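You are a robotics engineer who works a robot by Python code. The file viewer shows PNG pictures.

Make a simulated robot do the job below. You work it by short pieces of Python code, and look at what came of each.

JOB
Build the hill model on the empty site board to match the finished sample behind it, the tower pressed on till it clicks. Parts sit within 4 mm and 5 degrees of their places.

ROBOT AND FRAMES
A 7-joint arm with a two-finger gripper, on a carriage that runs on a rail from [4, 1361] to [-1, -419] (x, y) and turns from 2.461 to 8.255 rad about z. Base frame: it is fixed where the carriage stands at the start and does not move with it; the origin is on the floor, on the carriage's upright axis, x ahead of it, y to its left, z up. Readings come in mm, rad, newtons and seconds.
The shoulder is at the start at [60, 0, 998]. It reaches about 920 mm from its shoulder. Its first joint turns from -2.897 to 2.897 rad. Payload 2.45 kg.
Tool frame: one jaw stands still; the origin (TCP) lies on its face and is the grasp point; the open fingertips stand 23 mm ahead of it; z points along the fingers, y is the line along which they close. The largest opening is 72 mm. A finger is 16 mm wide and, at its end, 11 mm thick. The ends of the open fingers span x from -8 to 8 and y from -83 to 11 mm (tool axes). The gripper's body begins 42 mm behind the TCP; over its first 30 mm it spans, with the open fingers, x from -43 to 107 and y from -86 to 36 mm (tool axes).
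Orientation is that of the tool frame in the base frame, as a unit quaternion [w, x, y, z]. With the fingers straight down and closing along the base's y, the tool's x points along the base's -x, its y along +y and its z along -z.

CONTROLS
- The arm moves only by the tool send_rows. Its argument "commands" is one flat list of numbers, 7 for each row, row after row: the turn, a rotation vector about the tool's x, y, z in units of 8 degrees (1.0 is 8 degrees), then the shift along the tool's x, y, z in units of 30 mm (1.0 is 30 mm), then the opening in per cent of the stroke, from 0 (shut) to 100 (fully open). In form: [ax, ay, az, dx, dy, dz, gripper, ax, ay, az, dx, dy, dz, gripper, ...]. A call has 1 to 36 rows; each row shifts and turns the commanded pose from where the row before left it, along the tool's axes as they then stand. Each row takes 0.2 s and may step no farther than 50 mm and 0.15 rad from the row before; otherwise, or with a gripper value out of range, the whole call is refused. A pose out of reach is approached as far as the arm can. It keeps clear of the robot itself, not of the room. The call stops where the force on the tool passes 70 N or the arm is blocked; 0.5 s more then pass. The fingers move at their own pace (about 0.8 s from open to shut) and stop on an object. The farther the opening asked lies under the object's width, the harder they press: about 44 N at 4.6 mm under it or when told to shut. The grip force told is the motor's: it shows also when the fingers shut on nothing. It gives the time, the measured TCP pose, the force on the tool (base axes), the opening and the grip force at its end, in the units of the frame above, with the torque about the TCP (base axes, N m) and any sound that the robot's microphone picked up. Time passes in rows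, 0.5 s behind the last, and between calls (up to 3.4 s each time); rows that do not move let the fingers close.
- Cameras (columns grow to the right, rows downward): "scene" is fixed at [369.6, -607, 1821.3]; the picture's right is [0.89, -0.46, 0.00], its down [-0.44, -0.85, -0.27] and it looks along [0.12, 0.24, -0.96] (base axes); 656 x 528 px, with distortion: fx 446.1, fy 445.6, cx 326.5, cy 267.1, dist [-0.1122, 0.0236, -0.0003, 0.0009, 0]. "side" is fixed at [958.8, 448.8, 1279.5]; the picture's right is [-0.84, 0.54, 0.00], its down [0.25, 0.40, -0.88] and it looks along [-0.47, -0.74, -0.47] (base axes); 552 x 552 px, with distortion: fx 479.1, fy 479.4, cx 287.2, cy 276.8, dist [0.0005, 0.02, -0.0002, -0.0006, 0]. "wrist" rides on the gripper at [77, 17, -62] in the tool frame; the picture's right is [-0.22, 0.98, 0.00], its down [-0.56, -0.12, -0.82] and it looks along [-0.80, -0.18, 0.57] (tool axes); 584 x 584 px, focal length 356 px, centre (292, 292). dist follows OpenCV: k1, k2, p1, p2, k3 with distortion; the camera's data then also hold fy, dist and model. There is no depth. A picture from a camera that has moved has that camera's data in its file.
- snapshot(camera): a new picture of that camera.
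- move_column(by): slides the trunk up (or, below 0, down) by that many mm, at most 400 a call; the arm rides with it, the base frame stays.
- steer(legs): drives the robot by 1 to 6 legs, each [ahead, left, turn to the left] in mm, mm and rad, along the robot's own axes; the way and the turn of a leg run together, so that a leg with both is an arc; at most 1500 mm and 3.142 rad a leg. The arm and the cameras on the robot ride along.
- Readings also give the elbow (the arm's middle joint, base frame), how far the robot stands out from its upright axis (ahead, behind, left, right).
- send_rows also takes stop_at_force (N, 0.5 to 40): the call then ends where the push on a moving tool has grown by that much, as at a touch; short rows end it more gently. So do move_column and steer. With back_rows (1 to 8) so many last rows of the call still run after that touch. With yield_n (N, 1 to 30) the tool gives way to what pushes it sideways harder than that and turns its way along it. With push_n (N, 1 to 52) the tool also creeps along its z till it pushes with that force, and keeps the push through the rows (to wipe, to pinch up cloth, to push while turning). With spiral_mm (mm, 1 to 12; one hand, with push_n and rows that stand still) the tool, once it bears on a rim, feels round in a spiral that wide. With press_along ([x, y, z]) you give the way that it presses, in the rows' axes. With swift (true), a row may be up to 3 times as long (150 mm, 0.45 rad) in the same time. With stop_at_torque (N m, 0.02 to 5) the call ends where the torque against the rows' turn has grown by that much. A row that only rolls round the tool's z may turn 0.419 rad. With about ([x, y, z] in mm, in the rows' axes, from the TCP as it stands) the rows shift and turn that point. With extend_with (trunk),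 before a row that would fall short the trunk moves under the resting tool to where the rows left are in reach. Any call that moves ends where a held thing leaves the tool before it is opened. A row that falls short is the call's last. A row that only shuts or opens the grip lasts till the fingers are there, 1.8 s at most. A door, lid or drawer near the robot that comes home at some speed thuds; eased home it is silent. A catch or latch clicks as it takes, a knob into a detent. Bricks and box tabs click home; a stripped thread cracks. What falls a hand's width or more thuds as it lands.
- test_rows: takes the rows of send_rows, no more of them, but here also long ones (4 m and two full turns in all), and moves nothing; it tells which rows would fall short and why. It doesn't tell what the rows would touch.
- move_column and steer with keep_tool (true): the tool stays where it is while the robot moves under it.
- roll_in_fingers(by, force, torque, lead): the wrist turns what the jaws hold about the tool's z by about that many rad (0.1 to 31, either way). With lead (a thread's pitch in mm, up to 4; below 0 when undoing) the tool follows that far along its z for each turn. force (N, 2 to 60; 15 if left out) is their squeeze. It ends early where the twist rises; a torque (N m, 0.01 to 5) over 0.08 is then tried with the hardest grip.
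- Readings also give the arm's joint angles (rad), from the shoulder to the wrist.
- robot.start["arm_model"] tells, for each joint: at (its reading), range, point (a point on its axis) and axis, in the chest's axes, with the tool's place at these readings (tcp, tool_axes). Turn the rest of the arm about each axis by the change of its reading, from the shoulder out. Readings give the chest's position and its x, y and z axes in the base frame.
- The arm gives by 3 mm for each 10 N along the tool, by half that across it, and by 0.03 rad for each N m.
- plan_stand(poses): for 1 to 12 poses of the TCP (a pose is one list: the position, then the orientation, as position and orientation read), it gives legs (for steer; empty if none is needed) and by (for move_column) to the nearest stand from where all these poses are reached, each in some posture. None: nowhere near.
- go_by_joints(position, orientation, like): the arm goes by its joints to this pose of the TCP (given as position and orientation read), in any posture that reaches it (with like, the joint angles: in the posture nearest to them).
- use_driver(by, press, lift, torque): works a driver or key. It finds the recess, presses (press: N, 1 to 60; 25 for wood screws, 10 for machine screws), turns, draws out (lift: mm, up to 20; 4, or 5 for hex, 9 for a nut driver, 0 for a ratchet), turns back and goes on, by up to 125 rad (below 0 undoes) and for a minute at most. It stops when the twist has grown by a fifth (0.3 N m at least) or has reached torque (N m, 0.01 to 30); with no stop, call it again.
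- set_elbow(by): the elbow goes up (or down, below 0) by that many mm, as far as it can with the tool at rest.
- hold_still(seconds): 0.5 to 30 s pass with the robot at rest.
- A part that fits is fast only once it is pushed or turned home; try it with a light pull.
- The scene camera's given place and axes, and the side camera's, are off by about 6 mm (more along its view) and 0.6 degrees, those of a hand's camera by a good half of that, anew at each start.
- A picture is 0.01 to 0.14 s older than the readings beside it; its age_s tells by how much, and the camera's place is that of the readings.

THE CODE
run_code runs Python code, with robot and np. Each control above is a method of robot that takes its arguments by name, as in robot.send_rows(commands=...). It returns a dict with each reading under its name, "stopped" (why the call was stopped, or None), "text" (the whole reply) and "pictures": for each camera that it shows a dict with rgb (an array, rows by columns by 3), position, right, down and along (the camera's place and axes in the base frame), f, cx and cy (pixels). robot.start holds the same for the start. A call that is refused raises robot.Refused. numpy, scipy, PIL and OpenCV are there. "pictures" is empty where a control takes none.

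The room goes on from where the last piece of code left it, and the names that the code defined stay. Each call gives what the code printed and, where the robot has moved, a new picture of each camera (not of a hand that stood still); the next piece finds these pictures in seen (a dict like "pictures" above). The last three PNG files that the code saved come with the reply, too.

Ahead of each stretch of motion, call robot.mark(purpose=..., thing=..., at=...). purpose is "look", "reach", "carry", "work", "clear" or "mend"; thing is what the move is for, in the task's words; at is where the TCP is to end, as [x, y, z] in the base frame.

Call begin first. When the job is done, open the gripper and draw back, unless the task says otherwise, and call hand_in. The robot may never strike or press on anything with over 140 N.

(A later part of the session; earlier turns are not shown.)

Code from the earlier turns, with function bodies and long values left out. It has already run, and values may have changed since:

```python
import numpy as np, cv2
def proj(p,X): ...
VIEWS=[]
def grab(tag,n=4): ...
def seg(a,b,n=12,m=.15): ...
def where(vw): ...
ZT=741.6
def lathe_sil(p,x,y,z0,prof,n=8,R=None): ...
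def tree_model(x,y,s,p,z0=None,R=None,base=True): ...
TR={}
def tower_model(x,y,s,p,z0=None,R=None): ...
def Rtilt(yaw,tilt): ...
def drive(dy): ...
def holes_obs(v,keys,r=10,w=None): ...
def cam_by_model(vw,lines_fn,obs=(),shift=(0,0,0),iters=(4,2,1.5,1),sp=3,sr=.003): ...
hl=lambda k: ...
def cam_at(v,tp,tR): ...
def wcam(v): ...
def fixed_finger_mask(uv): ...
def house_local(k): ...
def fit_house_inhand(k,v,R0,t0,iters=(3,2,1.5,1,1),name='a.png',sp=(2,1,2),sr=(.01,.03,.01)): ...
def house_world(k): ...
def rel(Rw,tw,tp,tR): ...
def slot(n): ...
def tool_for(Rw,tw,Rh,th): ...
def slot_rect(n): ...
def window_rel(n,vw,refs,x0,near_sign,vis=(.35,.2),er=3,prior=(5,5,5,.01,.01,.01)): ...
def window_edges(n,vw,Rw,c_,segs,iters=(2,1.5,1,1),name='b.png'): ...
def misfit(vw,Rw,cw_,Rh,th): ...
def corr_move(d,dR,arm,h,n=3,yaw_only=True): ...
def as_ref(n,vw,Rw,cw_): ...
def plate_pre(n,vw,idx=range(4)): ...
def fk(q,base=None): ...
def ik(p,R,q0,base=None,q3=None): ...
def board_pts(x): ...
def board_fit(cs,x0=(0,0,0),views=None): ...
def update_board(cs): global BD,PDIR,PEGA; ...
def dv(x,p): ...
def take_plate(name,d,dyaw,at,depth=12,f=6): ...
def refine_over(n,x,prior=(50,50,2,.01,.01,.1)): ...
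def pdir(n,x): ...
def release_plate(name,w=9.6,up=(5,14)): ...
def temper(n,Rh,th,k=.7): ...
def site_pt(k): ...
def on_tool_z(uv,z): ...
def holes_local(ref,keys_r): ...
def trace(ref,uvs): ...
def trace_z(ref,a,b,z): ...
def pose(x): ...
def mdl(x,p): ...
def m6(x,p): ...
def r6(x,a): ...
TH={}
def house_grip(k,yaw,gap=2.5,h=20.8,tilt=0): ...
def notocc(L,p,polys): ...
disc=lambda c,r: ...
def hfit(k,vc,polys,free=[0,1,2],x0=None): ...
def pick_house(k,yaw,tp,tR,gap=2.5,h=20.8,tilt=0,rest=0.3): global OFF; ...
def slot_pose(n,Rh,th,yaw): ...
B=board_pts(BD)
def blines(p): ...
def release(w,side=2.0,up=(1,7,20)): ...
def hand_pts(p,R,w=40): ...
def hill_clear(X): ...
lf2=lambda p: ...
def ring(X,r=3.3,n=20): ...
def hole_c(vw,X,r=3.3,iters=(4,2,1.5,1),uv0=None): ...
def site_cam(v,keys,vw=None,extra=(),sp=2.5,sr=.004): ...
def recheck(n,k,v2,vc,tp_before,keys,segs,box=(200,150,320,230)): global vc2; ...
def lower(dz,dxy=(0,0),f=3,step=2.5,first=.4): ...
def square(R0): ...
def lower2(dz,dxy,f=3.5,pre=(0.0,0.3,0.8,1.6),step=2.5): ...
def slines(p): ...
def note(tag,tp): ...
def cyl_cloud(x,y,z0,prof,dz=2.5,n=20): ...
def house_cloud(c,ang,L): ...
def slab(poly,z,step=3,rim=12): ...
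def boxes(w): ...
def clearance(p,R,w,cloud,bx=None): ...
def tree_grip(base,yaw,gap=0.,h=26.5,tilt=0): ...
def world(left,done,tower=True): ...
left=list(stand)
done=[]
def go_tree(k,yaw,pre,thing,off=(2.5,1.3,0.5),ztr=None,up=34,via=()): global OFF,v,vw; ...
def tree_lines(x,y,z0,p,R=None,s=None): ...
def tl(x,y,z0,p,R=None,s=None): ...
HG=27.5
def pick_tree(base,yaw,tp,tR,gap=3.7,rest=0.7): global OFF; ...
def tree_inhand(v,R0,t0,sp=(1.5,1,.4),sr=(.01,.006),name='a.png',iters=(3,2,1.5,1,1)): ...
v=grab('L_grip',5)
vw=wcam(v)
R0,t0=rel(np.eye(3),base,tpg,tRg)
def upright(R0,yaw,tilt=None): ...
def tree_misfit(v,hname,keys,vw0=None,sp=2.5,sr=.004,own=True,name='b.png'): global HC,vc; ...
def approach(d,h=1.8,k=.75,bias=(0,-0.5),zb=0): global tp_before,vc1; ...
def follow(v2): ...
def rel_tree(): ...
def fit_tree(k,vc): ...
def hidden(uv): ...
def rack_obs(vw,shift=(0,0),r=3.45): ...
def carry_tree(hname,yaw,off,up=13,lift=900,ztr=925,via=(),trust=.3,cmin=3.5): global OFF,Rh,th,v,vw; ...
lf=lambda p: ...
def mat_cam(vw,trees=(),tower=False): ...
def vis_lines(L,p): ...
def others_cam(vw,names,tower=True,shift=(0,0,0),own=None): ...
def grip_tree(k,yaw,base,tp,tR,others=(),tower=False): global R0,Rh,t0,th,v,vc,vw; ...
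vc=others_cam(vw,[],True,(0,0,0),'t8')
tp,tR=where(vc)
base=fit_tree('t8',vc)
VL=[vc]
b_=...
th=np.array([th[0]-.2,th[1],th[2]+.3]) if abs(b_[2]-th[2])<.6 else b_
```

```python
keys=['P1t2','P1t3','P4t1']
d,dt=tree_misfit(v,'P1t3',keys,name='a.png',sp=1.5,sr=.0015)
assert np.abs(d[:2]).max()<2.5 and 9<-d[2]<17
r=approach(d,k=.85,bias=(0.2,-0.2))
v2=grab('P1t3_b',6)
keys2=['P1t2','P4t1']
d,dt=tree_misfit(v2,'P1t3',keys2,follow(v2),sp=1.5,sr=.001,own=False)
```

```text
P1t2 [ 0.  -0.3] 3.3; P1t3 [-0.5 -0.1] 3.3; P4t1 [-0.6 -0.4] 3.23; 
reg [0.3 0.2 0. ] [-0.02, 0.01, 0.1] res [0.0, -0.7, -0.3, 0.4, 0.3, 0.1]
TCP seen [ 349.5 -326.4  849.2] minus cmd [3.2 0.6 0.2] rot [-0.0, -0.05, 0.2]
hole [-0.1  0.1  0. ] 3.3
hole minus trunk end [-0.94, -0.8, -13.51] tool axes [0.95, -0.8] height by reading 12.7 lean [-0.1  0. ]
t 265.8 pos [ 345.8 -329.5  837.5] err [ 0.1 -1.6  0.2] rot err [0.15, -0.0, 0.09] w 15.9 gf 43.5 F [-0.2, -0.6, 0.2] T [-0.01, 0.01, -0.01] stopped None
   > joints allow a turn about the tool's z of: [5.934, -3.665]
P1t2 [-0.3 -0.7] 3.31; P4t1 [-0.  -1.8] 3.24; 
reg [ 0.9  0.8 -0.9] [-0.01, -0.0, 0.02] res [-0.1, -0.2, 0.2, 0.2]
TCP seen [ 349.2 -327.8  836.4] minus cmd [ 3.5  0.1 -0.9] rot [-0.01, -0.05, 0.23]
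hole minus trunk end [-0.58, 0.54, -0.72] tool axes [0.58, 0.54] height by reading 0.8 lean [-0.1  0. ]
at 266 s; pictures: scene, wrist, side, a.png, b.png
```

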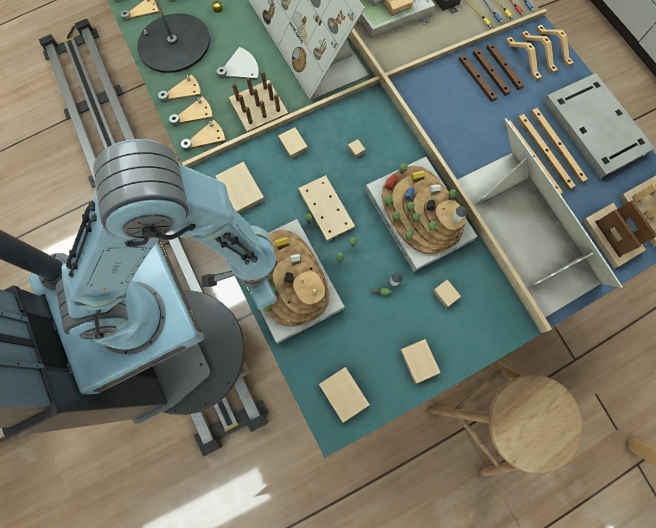

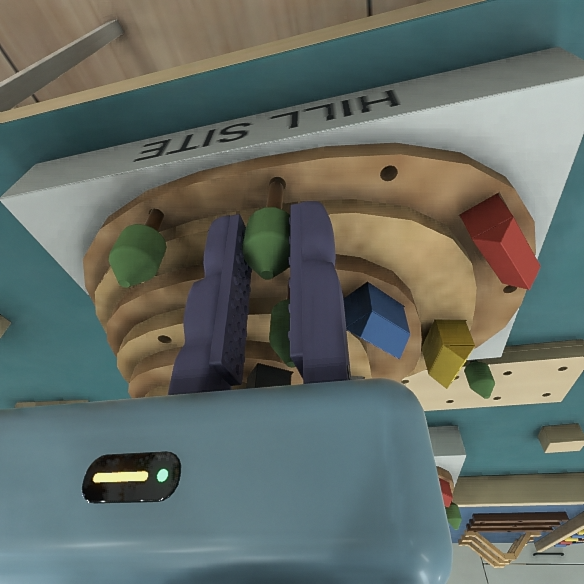

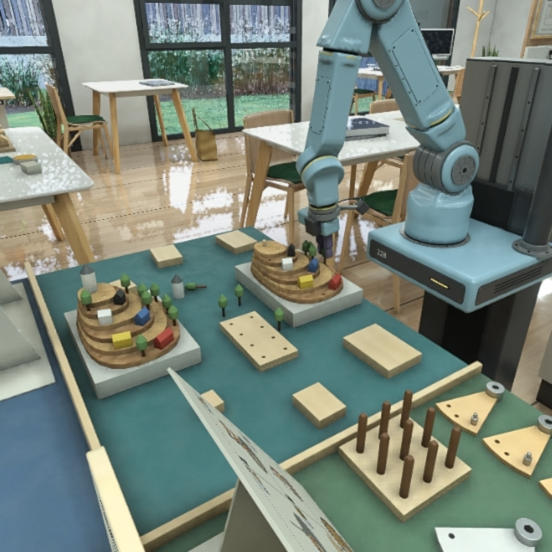

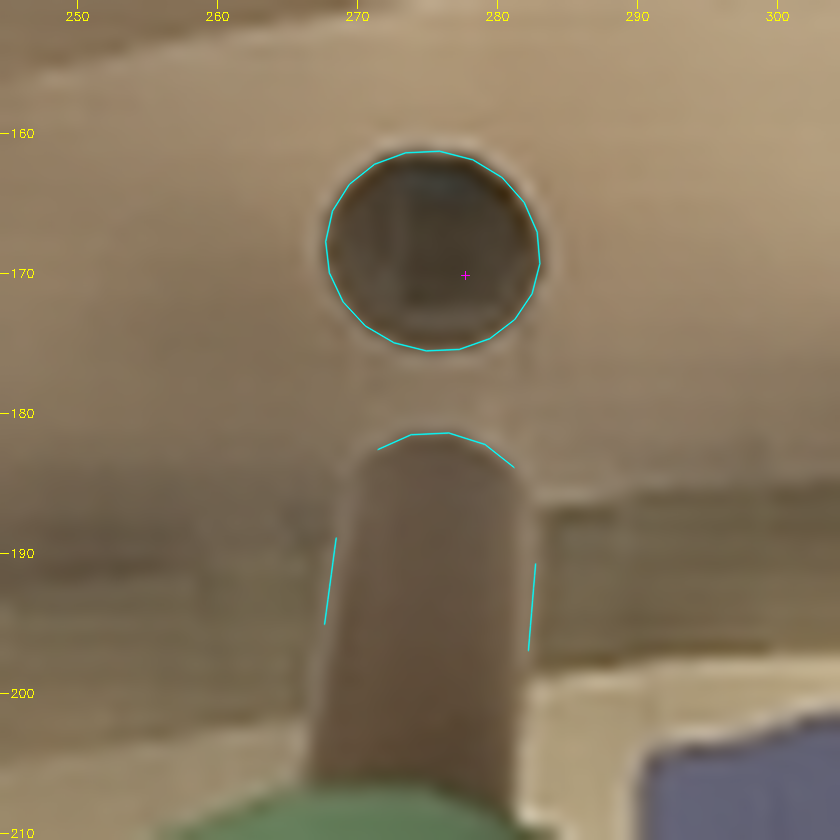

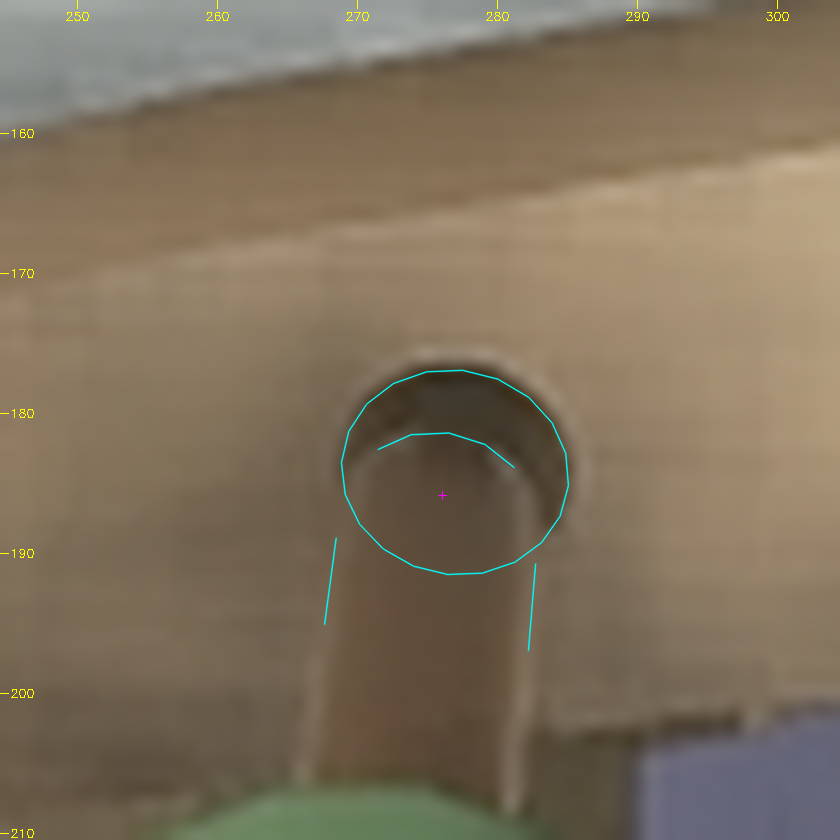

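```python
r=lower2(12,(0.5,0.55),f=4,pre=(0.0,0.8,1.8,3.2),step=3)
v3=grab('P1t3_c',4)
d,dt=tree_misfit(v3,'P1t3',keys2,follow(v3),sp=1.5,sr=.001,own=False)
```

```text
t 268.0 pos [ 344.8 -327.3  827. ] err [-0.4  0.   0. ] rot err [0.05, -0.12, 0.21] w 15.9 gf 43.6 F [0.2, -0.7, -0.3] T [0.01, 0.01, 0.02] stopped stopped in row 7: the force on the tool changed by as much as was asked; the commanded pose now lies on the row's line, as far along as the tool got
   > joints allow a turn about the tool's z of: [5.934, -3.84]
   > stopped in row 7: the force on the tool changed by as much as was asked; the commanded pose now lies on the row's line, as far along as the tool got
P1t2 [-0.6  0.9] 3.29; P4t1 [-1.   0.7] 3.21; 
reg [ 0.8 -0.8 -0.1] [-0.02, -0.0, 0.02] res [-0.2, -0.2, 0.2, 0.3]
TCP seen [ 348.  -327.2  826.8] minus cmd [ 2.8  0.1 -0.2] rot [-0.02, -0.06, 0.23]
hole minus trunk end [0.59, -0.01, 8.96] tool axes [-0.59, -0.01] height by reading -9.7 lean [-0.1  0. ]
at 268 s; pictures: scene, wrist, side, b.png
```

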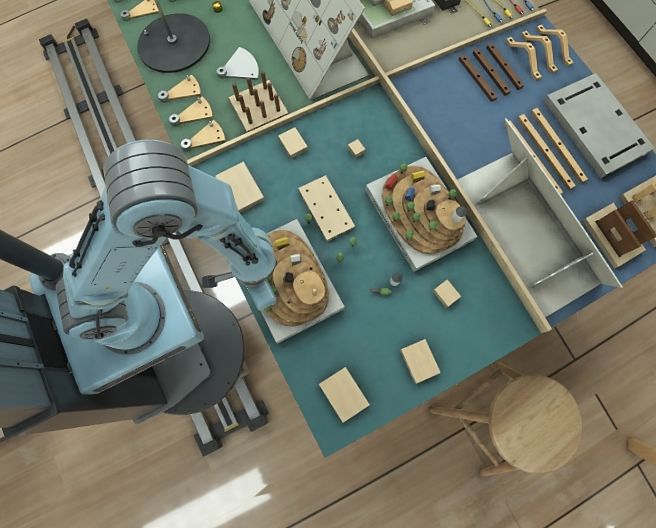

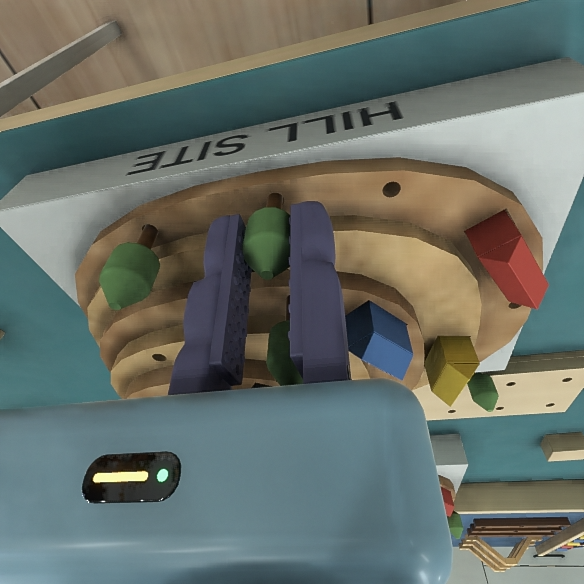

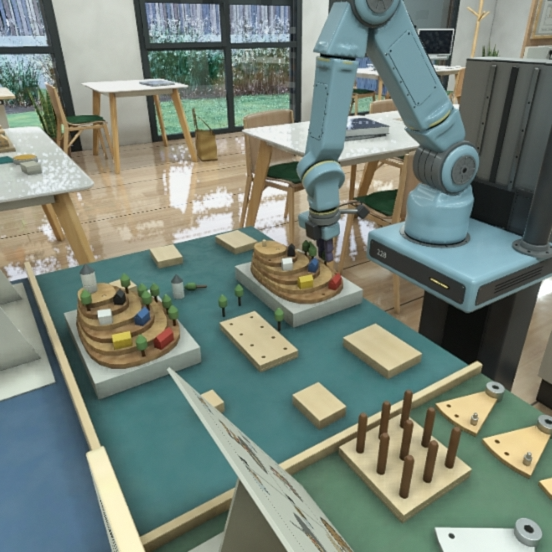

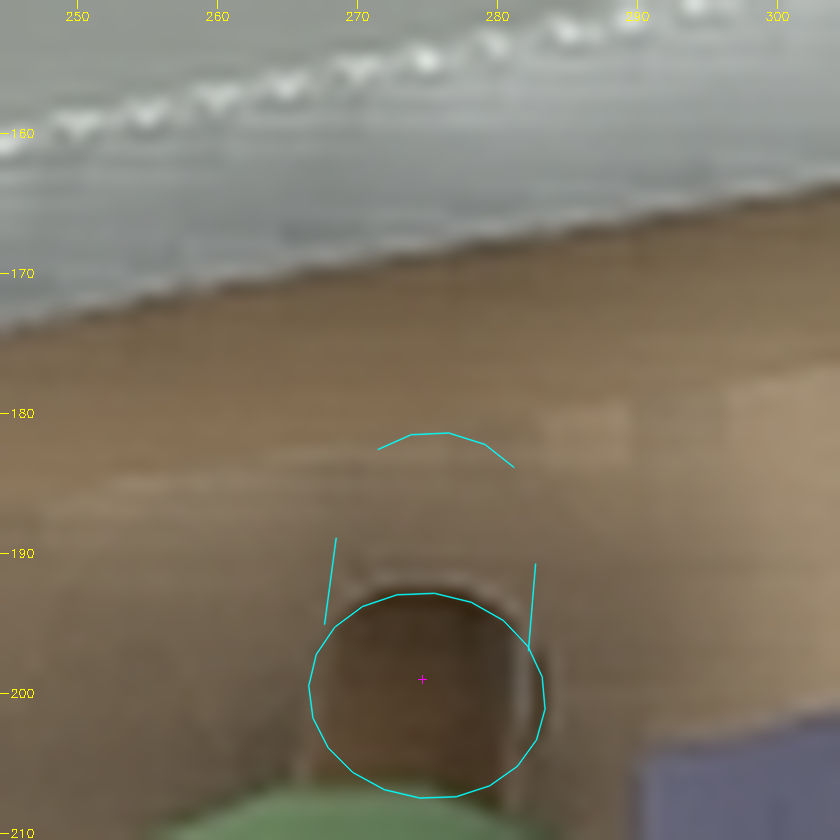

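```python
done.append('P1t3')
go_tree('t4',-5,rel_tree(),'tree',off=(2.6,1.2,0.0),ztr=920)
vc=others_cam(vw,[],True,(0,0,0),'t4'); tp,tR=where(vc)
base=fit_tree('t4',vc)
```

```text
every row is in reach 15 [22, 30, 42, 46, 41, 38, 45, 50, 69, 84, 73, 52, 31, 19, 14]
t 269.6 pos [ 344.2 -325.9  870.2] err [-1.  -1.4  1.2] rot err [0.05, -0.12, 0.21] w 24.5 gf 0.0 F [1.1, 0.3, 0.4] T [-0.02, 0.01, -0.01] stopped None
   > joints allow a turn about the tool's z of: [6.109, -3.665]
t 273.0 pos [ 610.3 -321.8  823.8] err [-0.6 -0.5 -2.1] rot err [0.34, -0.1, 0.04] w 24.5 gf 0.0 F [-1.3, 0.5, 0.0] T [0.0, 0.03, -0.03] stopped None
   > joints allow a turn about the tool's z of: [5.061, -3.142]
4 [0.7 0.4] 3.51; 7 [0.7 0.2] 3.47; 8 [0.6 0.3] 3.47; cam shift [-0.4 -0.4 -0.2] [0.15, -0.0, -0.1] med res 0.17
TCP seen [ 612.7 -320.6  824.8] minus cmd [ 1.8  0.6 -1.1] rot [0.32, -0.05, -0.08]
median res 0.17
t4 [ 609.1 -332. ] [-0.1  0. ]
at 273 s; pictures: scene, wrist, side, a.png
```

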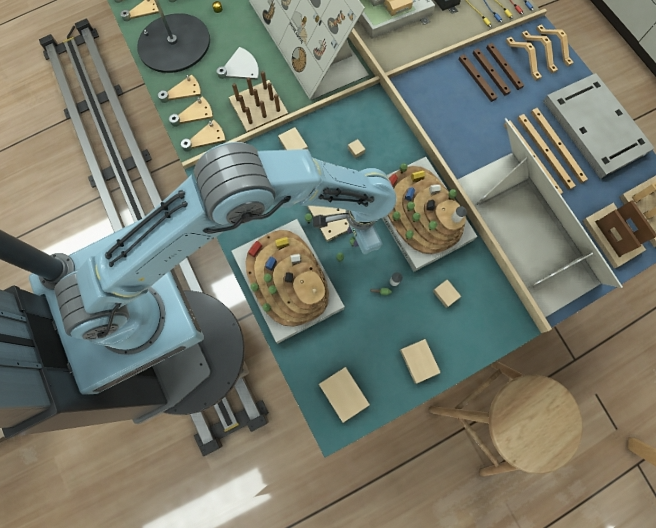

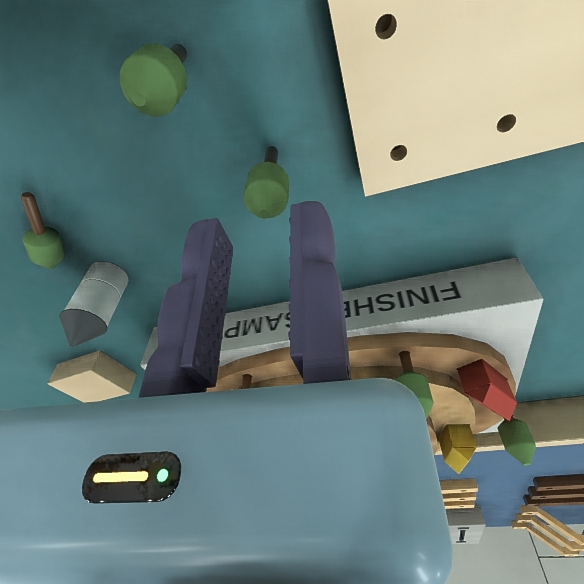

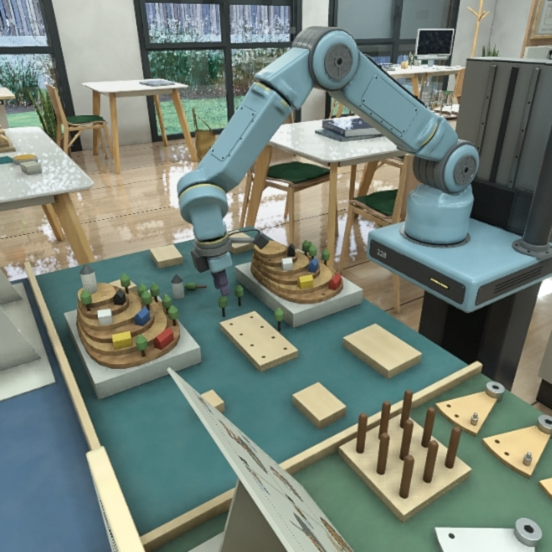

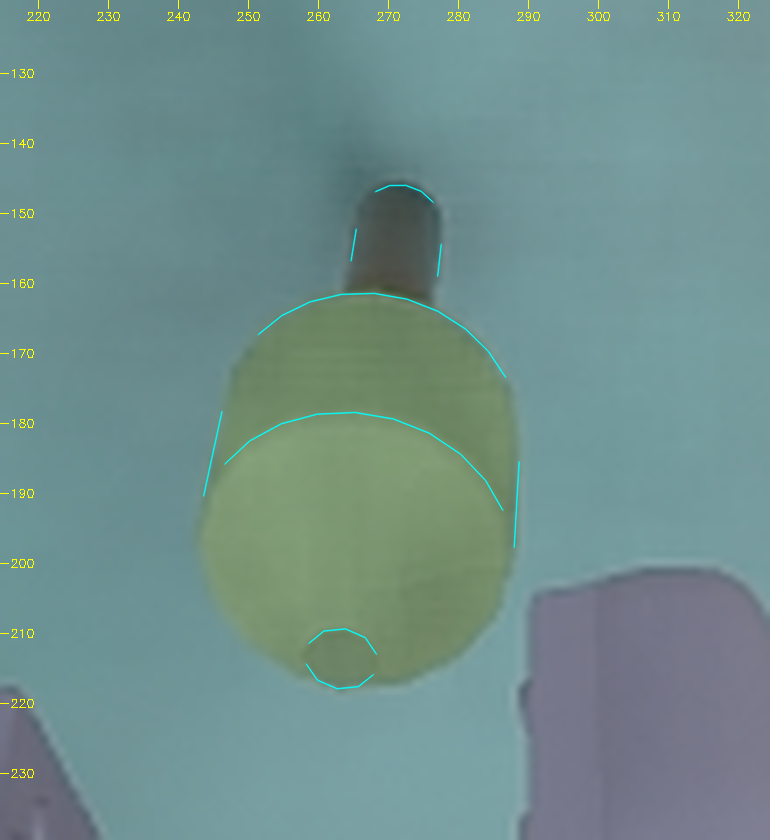

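```python
VL.append(vc)
grip_tree('t4',-5,base,tp+[0.2,0.2,.7],tR,['t5'],True)
```

```text
t 275.6 pos [ 610.5 -324.9  791.7] err [-0.6 -0.9 -0.6] rot err [0.06, 0.25, 0.02] w 16.5 gf 44.1 F [-0.1, 0.5, -1.0] T [-0.01, 0.02, 0.0] stopped None
   > mean force: [-0.02, -0.04, -0.08]
   > joints allow a turn about the tool's z of: [5.061, -3.316]
4 [ 0.8 -0.1] 3.53; 7 [1. 0.] 3.51; 8 [ 0.9 -0.1] 3.5; cam shift [ 0.1  0.2 -0.5] [0.01, 0.21, -0.08] med res 0.27
TCP seen [ 612.8 -323.3  791.2] minus cmd [ 1.7  0.8 -1.1] rot [0.04, 0.33, -0.07]
[-4.3 -8.9 49.5]
median res 0.13
shift [0.12, 0.11, -0.23] [0.07, 0.28] trunk end in tool [-4.03, -7.83, 49.28]
at 276 s; pictures: scene, wrist, side, a.png
```

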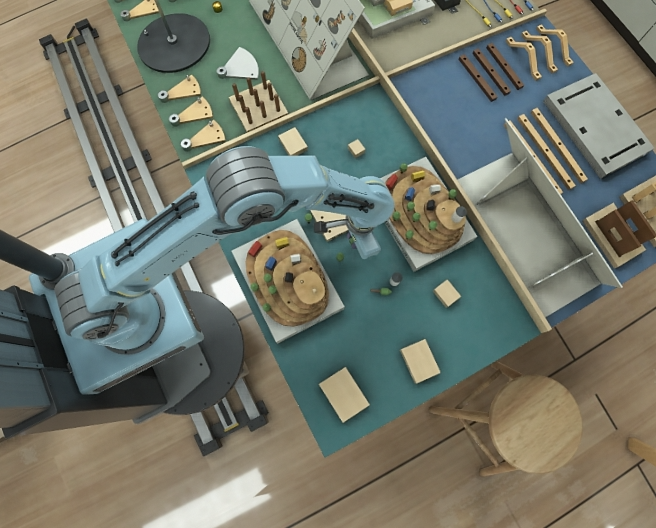

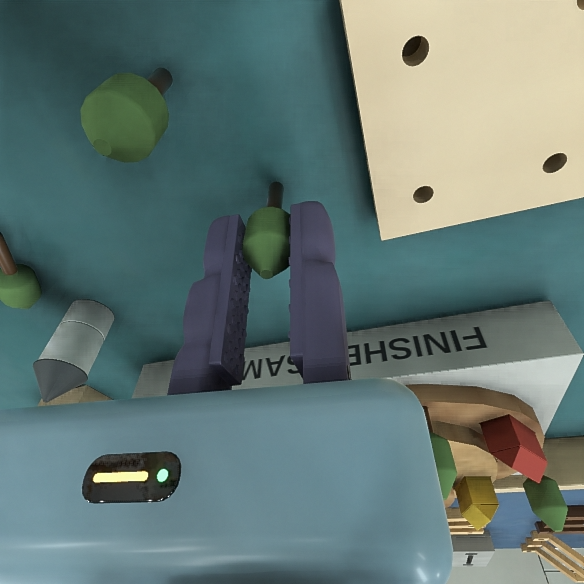

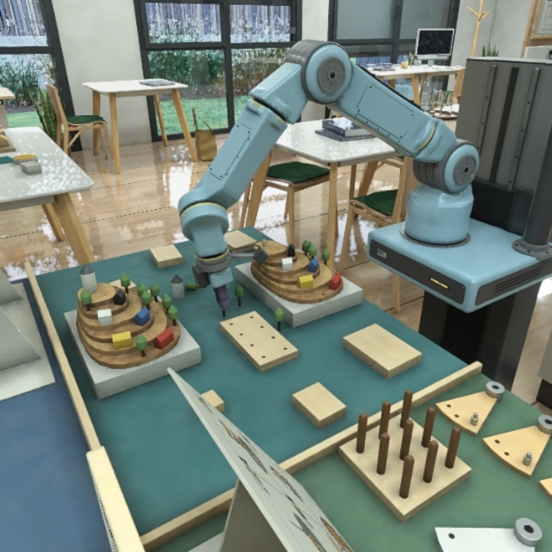

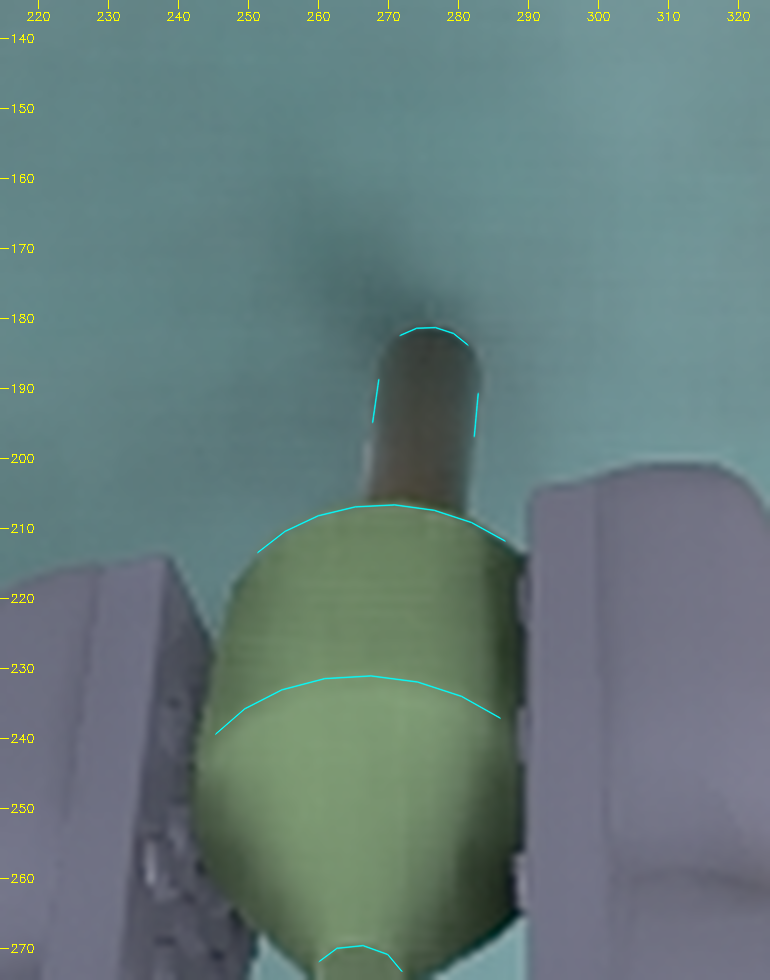

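```python
carry_tree('P1t2',-18,(2.8,0.1,-0.5),lift=915,ztr=925)
```

```text
every row is in reach 16 [24, 31, 43, 57, 76, 78, 74, 43, 32, 39, 42, 48, 42, 27, 17, 13]
t 279.2 pos [ 351.9 -285.3  850.7] err [-0.3 -0.9  1.3] rot err [0.24, 0.04, 0.11] w 16.5 gf 43.7 F [-0.2, 0.1, -0.6] T [-0.01, -0.01, 0.0] stopped None
   > joints allow a turn about the tool's z of: [5.585, -4.189]
median res 0.28
shift [-0.01, 0.06, -0.1] [0.01, 0.01] trunk end in tool [-4.03, -7.77, 49.18]
at 279 s; pictures: scene, wrist, side, a.png
```

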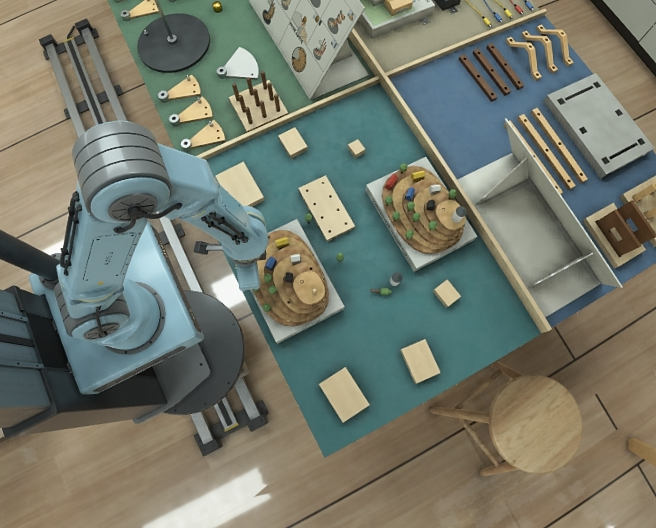

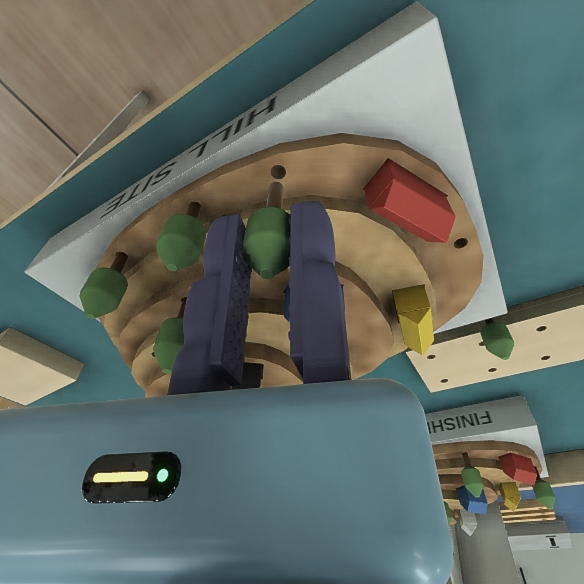

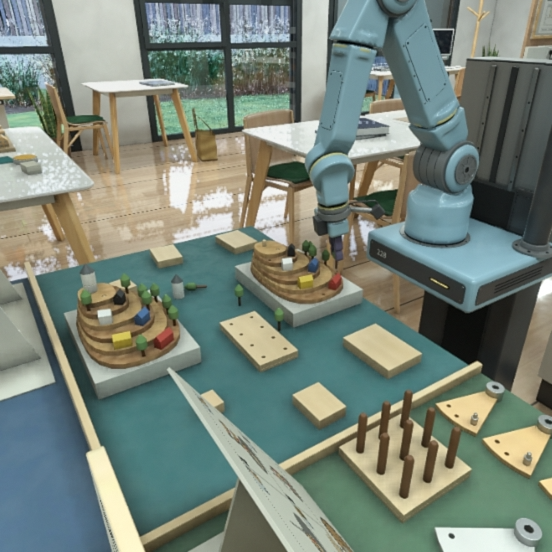

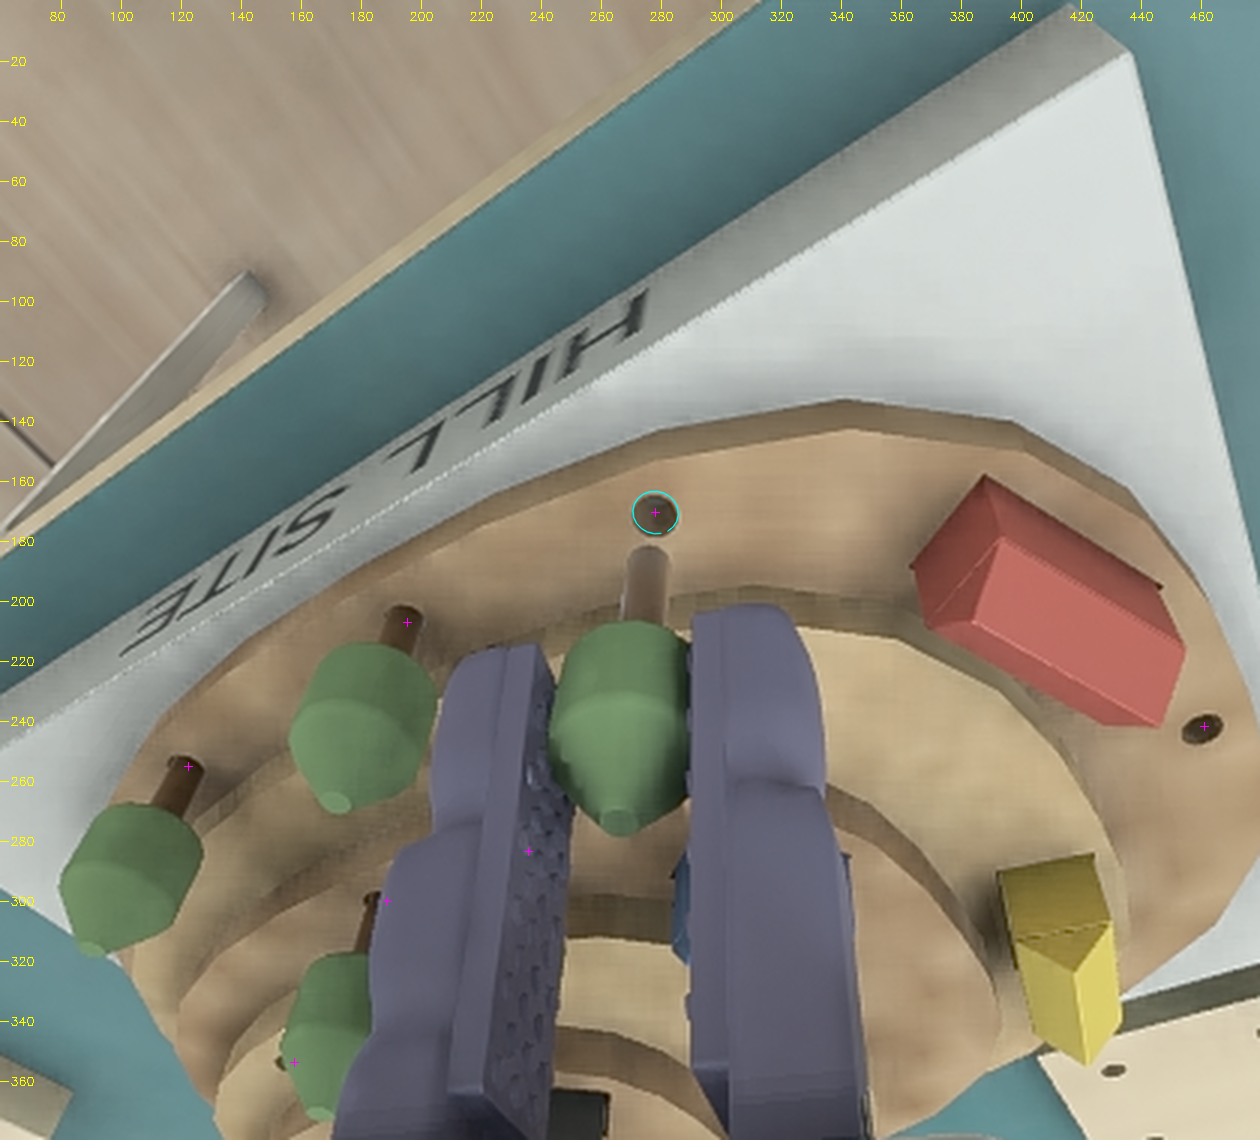

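```python
SIL=[]
_site_cam=site_cam
def site_cam(v,keys,vw=None,extra=(),sp=2.5,sr=.004):
    if not SIL or not keys: return _site_cam(v,keys,vw,extra,sp,sr)
    vw=vw or wcam(v); obs=list(extra)
    for k in keys:
        uv,x=hole_c(vw,TH[k]); obs.append((TH[k],uv)); print(k,(x[:2]-TH[k][:2]).round(2),x[2].round(2),end='; ')
    c_=cam_by_model(vw,lambda p:vis_lines(SIL,p),obs*3,iters=(4,2,1.5,1),sp=sp,sr=sr); print([(proj(c_,X)[0]-uv).round(1).tolist() for X,uv in obs]); return c_
SIL=[seg(B[0],B[1],16,.04),seg(B[3],B[3]+(B[2]-B[3])*.2,6,.1)]
keys=['P1t2','P1t1']
d,dt=tree_misfit(v,'P1t2',keys,name='a.png',sp=1.5,sr=.0015)
assert np.abs(d[:2]).max()<2.5 and 9<-d[2]<17
r=approach(d,k=.85,bias=(0.1,-0.1))
v2=grab('P1t2_b',6)
keys2=['P1t1']
d,dt=tree_misfit(v2,'P1t2',keys2,follow(v2),sp=1.5,sr=.001,own=False)
```

```text
P1t2 [ 0.5 -0.4] 3.3; P1t1 [ 0.4 -0.5] 3.27; cam shift [-0.6  0.1 -0.1] [0.07, -0.03, 0.12] med res 0.08
[[-0.0, -0.0], [-0.0, 0.1]]
TCP seen [ 354.3 -283.8  849.9] minus cmd [2.  0.6 0.5] rot [0.19, -0.01, 0.17]
hole [0. 0. 0.] 3.3
hole minus trunk end [0.76, -0.59, -13.98] tool axes [-0.9, -0.33] height by reading 14.1 lean [-0.  -0.2]
t 280.1 pos [ 353.1 -285.2  837. ] err [ 0.1 -0.2 -0.2] rot err [0.22, -0.07, 0.11] w 16.5 gf 43.5 F [-0.1, 0.9, -0.5] T [-0.03, -0.01, 0.02] stopped None
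   > joints allow a turn about the tool's z of: [5.585, -4.189]
P1t1 [-1.7  0.4] 3.23; cam shift [ 0.  -0.6  1.5] [-0.0, -0.01, 0.02] med res 0.1
[[-0.0, 0.0]]
TCP seen [ 355.5 -284.3  837.7] minus cmd [2.6 0.7 0.5] rot [0.18, -0.02, 0.19]
hole minus trunk end [-0.51, -0.1, -1.83] tool axes [0.46, -0.25] height by reading 0.4 lean [-0.  -0.2]
at 280 s; pictures: scene, wrist, side, a.png, b.png
```

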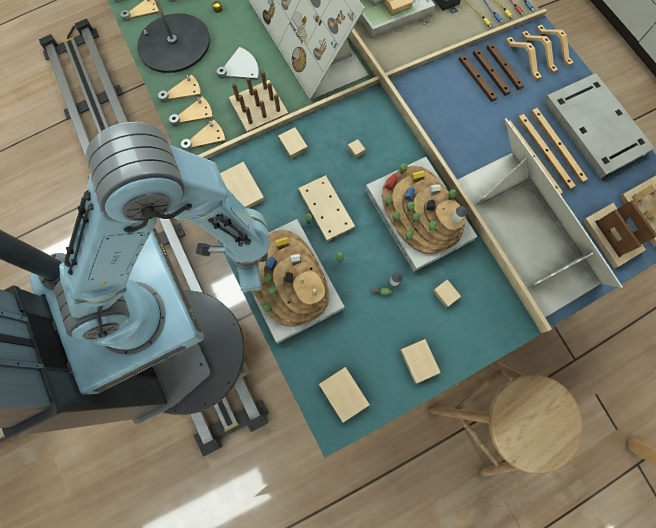

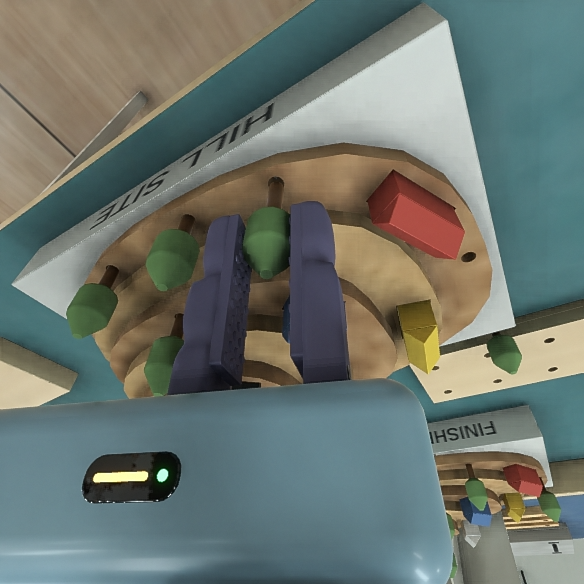

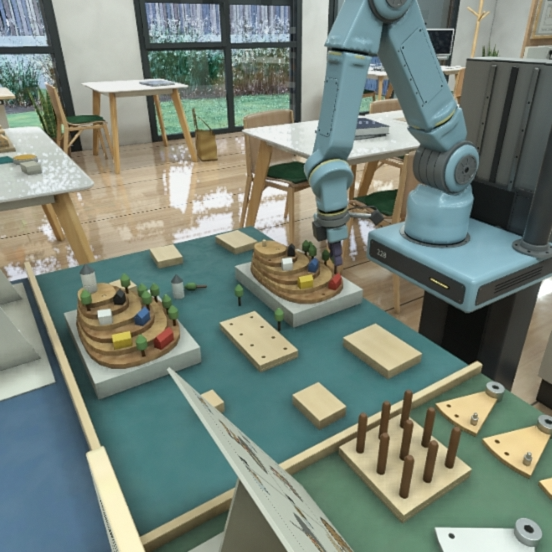

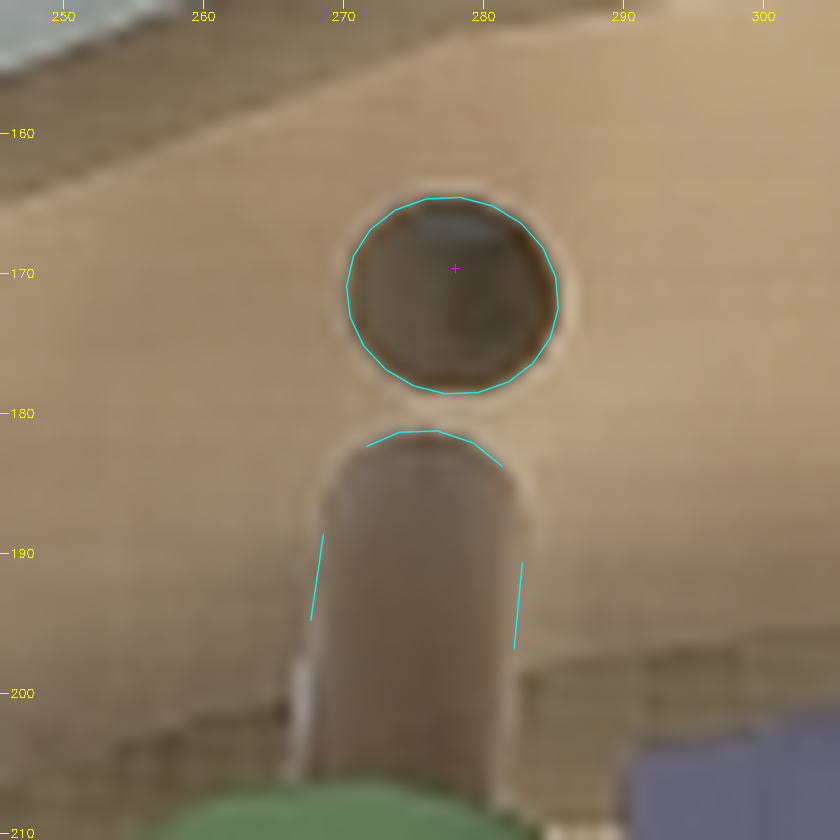

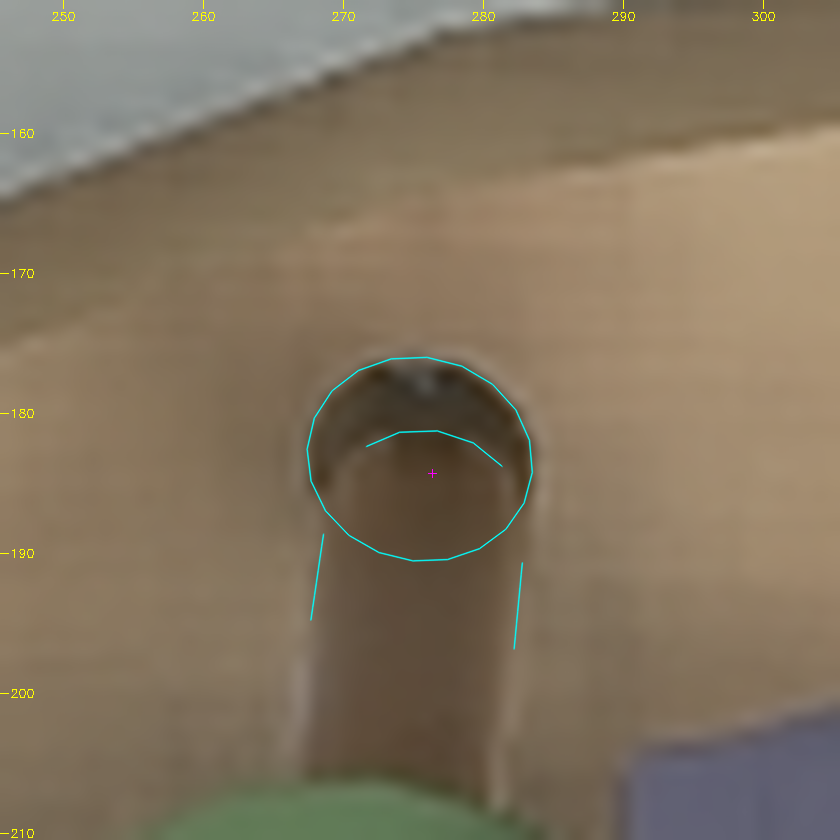

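```python
r=lower2(13,(0.2,-0.1),f=4,pre=(1.1,2.5,4.0),step=3)
v3=grab('P1t2_c',4)
d,dt=tree_misfit(v3,'P1t2',keys2,follow(v3),sp=1.5,sr=.001,own=False)
```

```text
t 282.0 pos [ 351.8 -285.4  827. ] err [-1.  -0.4  0. ] rot err [0.22, -0.07, 0.11] w 16.5 gf 43.5 F [0.5, -0.5, 0.2] T [0.05, 0.01, 0.01] stopped stopped in row 6: the force on the tool changed by as much as was asked; the commanded pose now lies on the row's line, as far along as the tool got
   > joints allow a turn about the tool's z of: [5.585, -4.189]
   > stopped in row 6: the force on the tool changed by as much as was asked; the commanded pose now lies on the row's line, as far along as the tool got
P1t1 [-2.1  0.7] 3.26; cam shift [ 1.  -0.8  0.9] [0.0, -0.01, 0.03] med res 0.08
[[-0.0, 0.0]]
TCP seen [ 355.2 -284.7  827.1] minus cmd [2.4 0.3 0.1] rot [0.19, -0.02, 0.2]
hole minus trunk end [-0.15, 0.28, 8.77] tool axes [0.23, 0.22] height by reading -9.6 lean [-0.  -0.2]
at 282 s; pictures: scene, wrist, side, b.png
```

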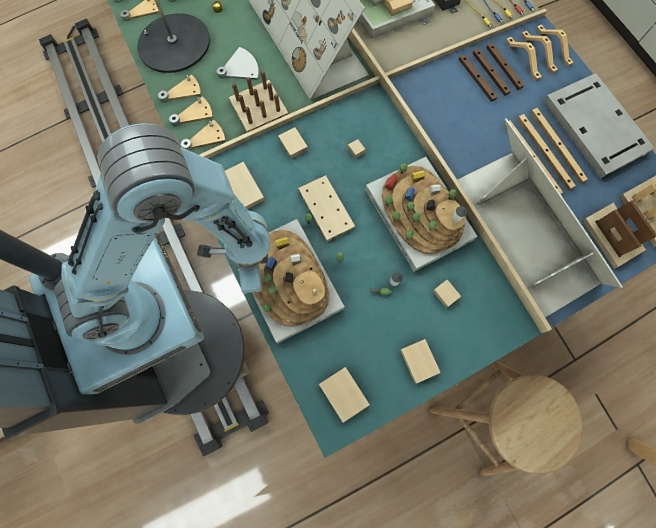

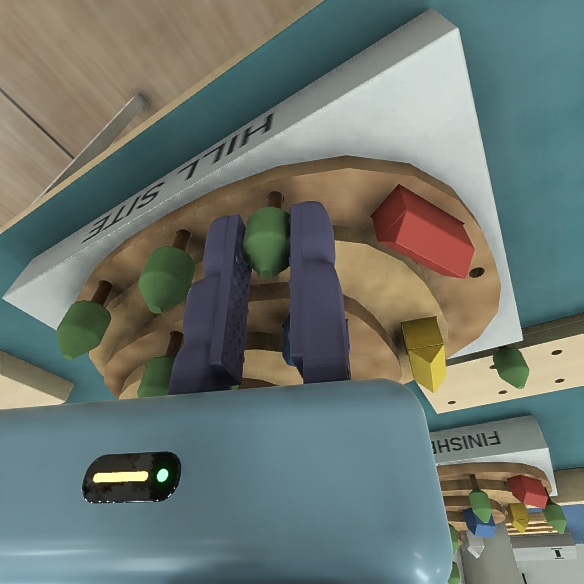

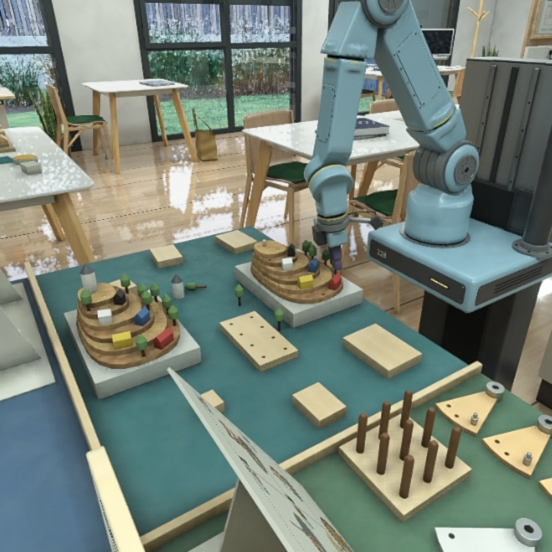

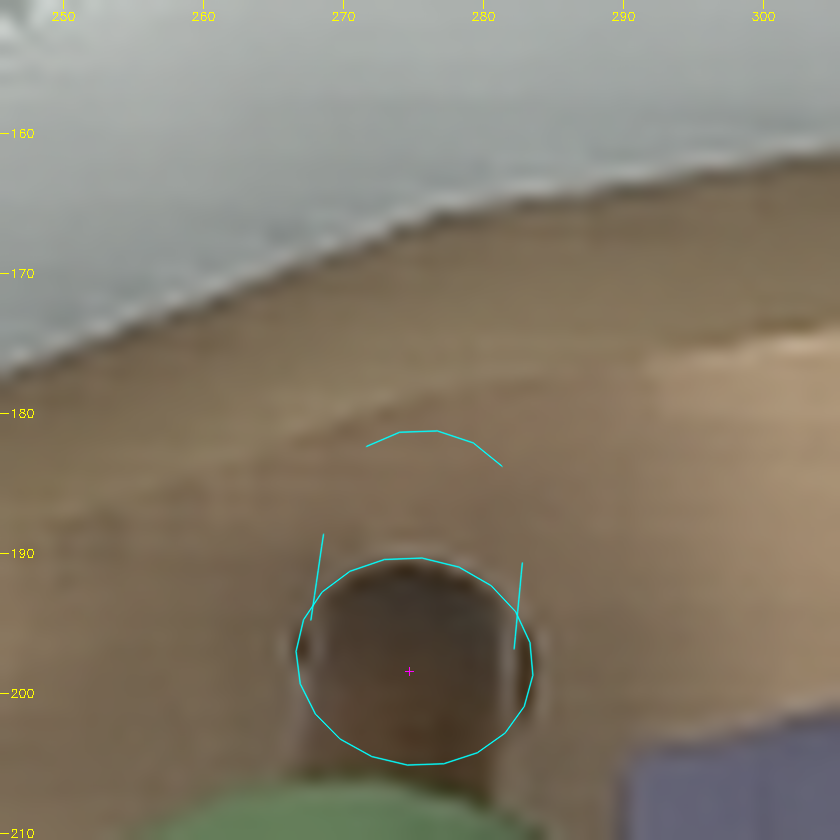

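```python
done.append('P1t2')
ys=np.arange(-170,1,10); print('     ',' '.join('%4d'%y for y in ys))
cl=world([k for k in left if k!='t3'],done)
print('t3   ',' '.join('%4.1f'%clearance(*tree_grip(np.r_[TR['t3'],ZT],y,3.5,HG,8),24.5,cl) for y in ys))
print('P1t1 ',' '.join('%4.1f'%clearance(*tree_grip(TH['P1t1']-[0,0,9],y,2.6,HG,8),24,cl) for y in ys))
print('held ',' '.join('%4.1f'%clearance(*tree_grip(TH['P1t1']-[0,0,10],y,-.7,HG,8),16.5,cl) for y in ys))
cl=world([],done+['P1t1'])
ys2=np.arange(-220,-90,10); print('     ',' '.join('%4d'%y for y in ys2))
print('t5   ',' '.join('%4.1f'%clearance(*tree_grip(np.r_[TR['t5'],ZT],y,3.5,HG,8),24.5,cl) for y in ys2))
print('P5t1 ',' '.join('%4.1f'%clearance(*tree_grip(TH['P5t1']-[0,0,9],y,2.6,HG,8),24,cl) for y in ys2))
```

```text
-170 -160 -150 -140 -130 -120 -110 -100  -90  -80  -70  -60  -50  -40  -30  -20  -10    0
t3    15.7 14.1 12.4  8.2  4.9  3.8  3.7  4.4  5.5  4.5  4.5  5.2  6.4  8.5 11.2 11.8 13.5 16.3
P1t1  -1.4 -1.2 -1.7 -1.3  0.7  3.2  3.6  1.3  0.8  0.6  1.2  0.9 -0.1  3.8  6.2  3.9 -0.0 -2.9
held   1.9  2.1  1.6  0.5  1.6  4.0  5.5  4.0  3.5  3.6  4.9  5.1  4.0  4.5  5.8  3.9  0.6  0.3
      -220 -210 -200 -190 -180 -170 -160 -150 -140 -130 -120 -110 -100
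t5     7.1  7.0  7.7 11.3 19.1 18.6 14.3  7.1  4.8  0.9  1.0 -2.4 -0.4
P5t1   7.3  7.2  7.3  7.2  7.2  7.2  7.2  7.4  8.1  9.4 11.1  9.4  8.1
at 282 s; pictures: none, as the robot has not moved
```

```python
SIL=[]
go_tree('t3',-28,rel_tree(),'tree',off=(2.0,0.8,0.0),ztr=905)
vc=others_cam(vw,[],False,(0,0,0),'t3'); tp,tR=where(vc)
base=fit_tree('t3',vc)
```

```text
every row is in reach 12 [26, 39, 42, 42, 47, 52, 58, 69, 55, 33, 19, 14]
t 283.6 pos [ 353.5 -283.3  870.3] err [-0.1 -0.9  1.3] rot err [0.22, -0.07, 0.11] w 24.5 gf 0.0 F [-0.9, -0.3, 1.0] T [-0.01, -0.02, -0.01] stopped None
   > joints allow a turn about the tool's z of: [5.585, -4.014]
t 286.4 pos [ 545.5 -219.5  824.8] err [-0.2 -1.8 -1.1] rot err [0.17, 0.11, 0.14] w 24.5 gf 0.0 F [0.1, -0.8, 0.1] T [-0.02, -0.01, 0.0] stopped None
   > joints allow a turn about the tool's z of: [4.712, -4.014]
1 [ 0.4 -0.1] 3.47; 2 [ 0.2 -0.1] 3.47; 5 [ 0.3 -0.1] 3.44; 6 [ 0.4 -0.1] 3.42; cam shift [-0.5  0.1 -0.1] [0.01, -0.05, -0.01] med res 0.26
TCP seen [ 547.4 -217.5  825.4] minus cmd [ 1.7  0.2 -0.4] rot [0.09, 0.01, 0.06]
median res 0.25
t3 [ 539.1 -226.3] [-0. -0.]
at 286 s; pictures: scene, wrist, side, a.png
```

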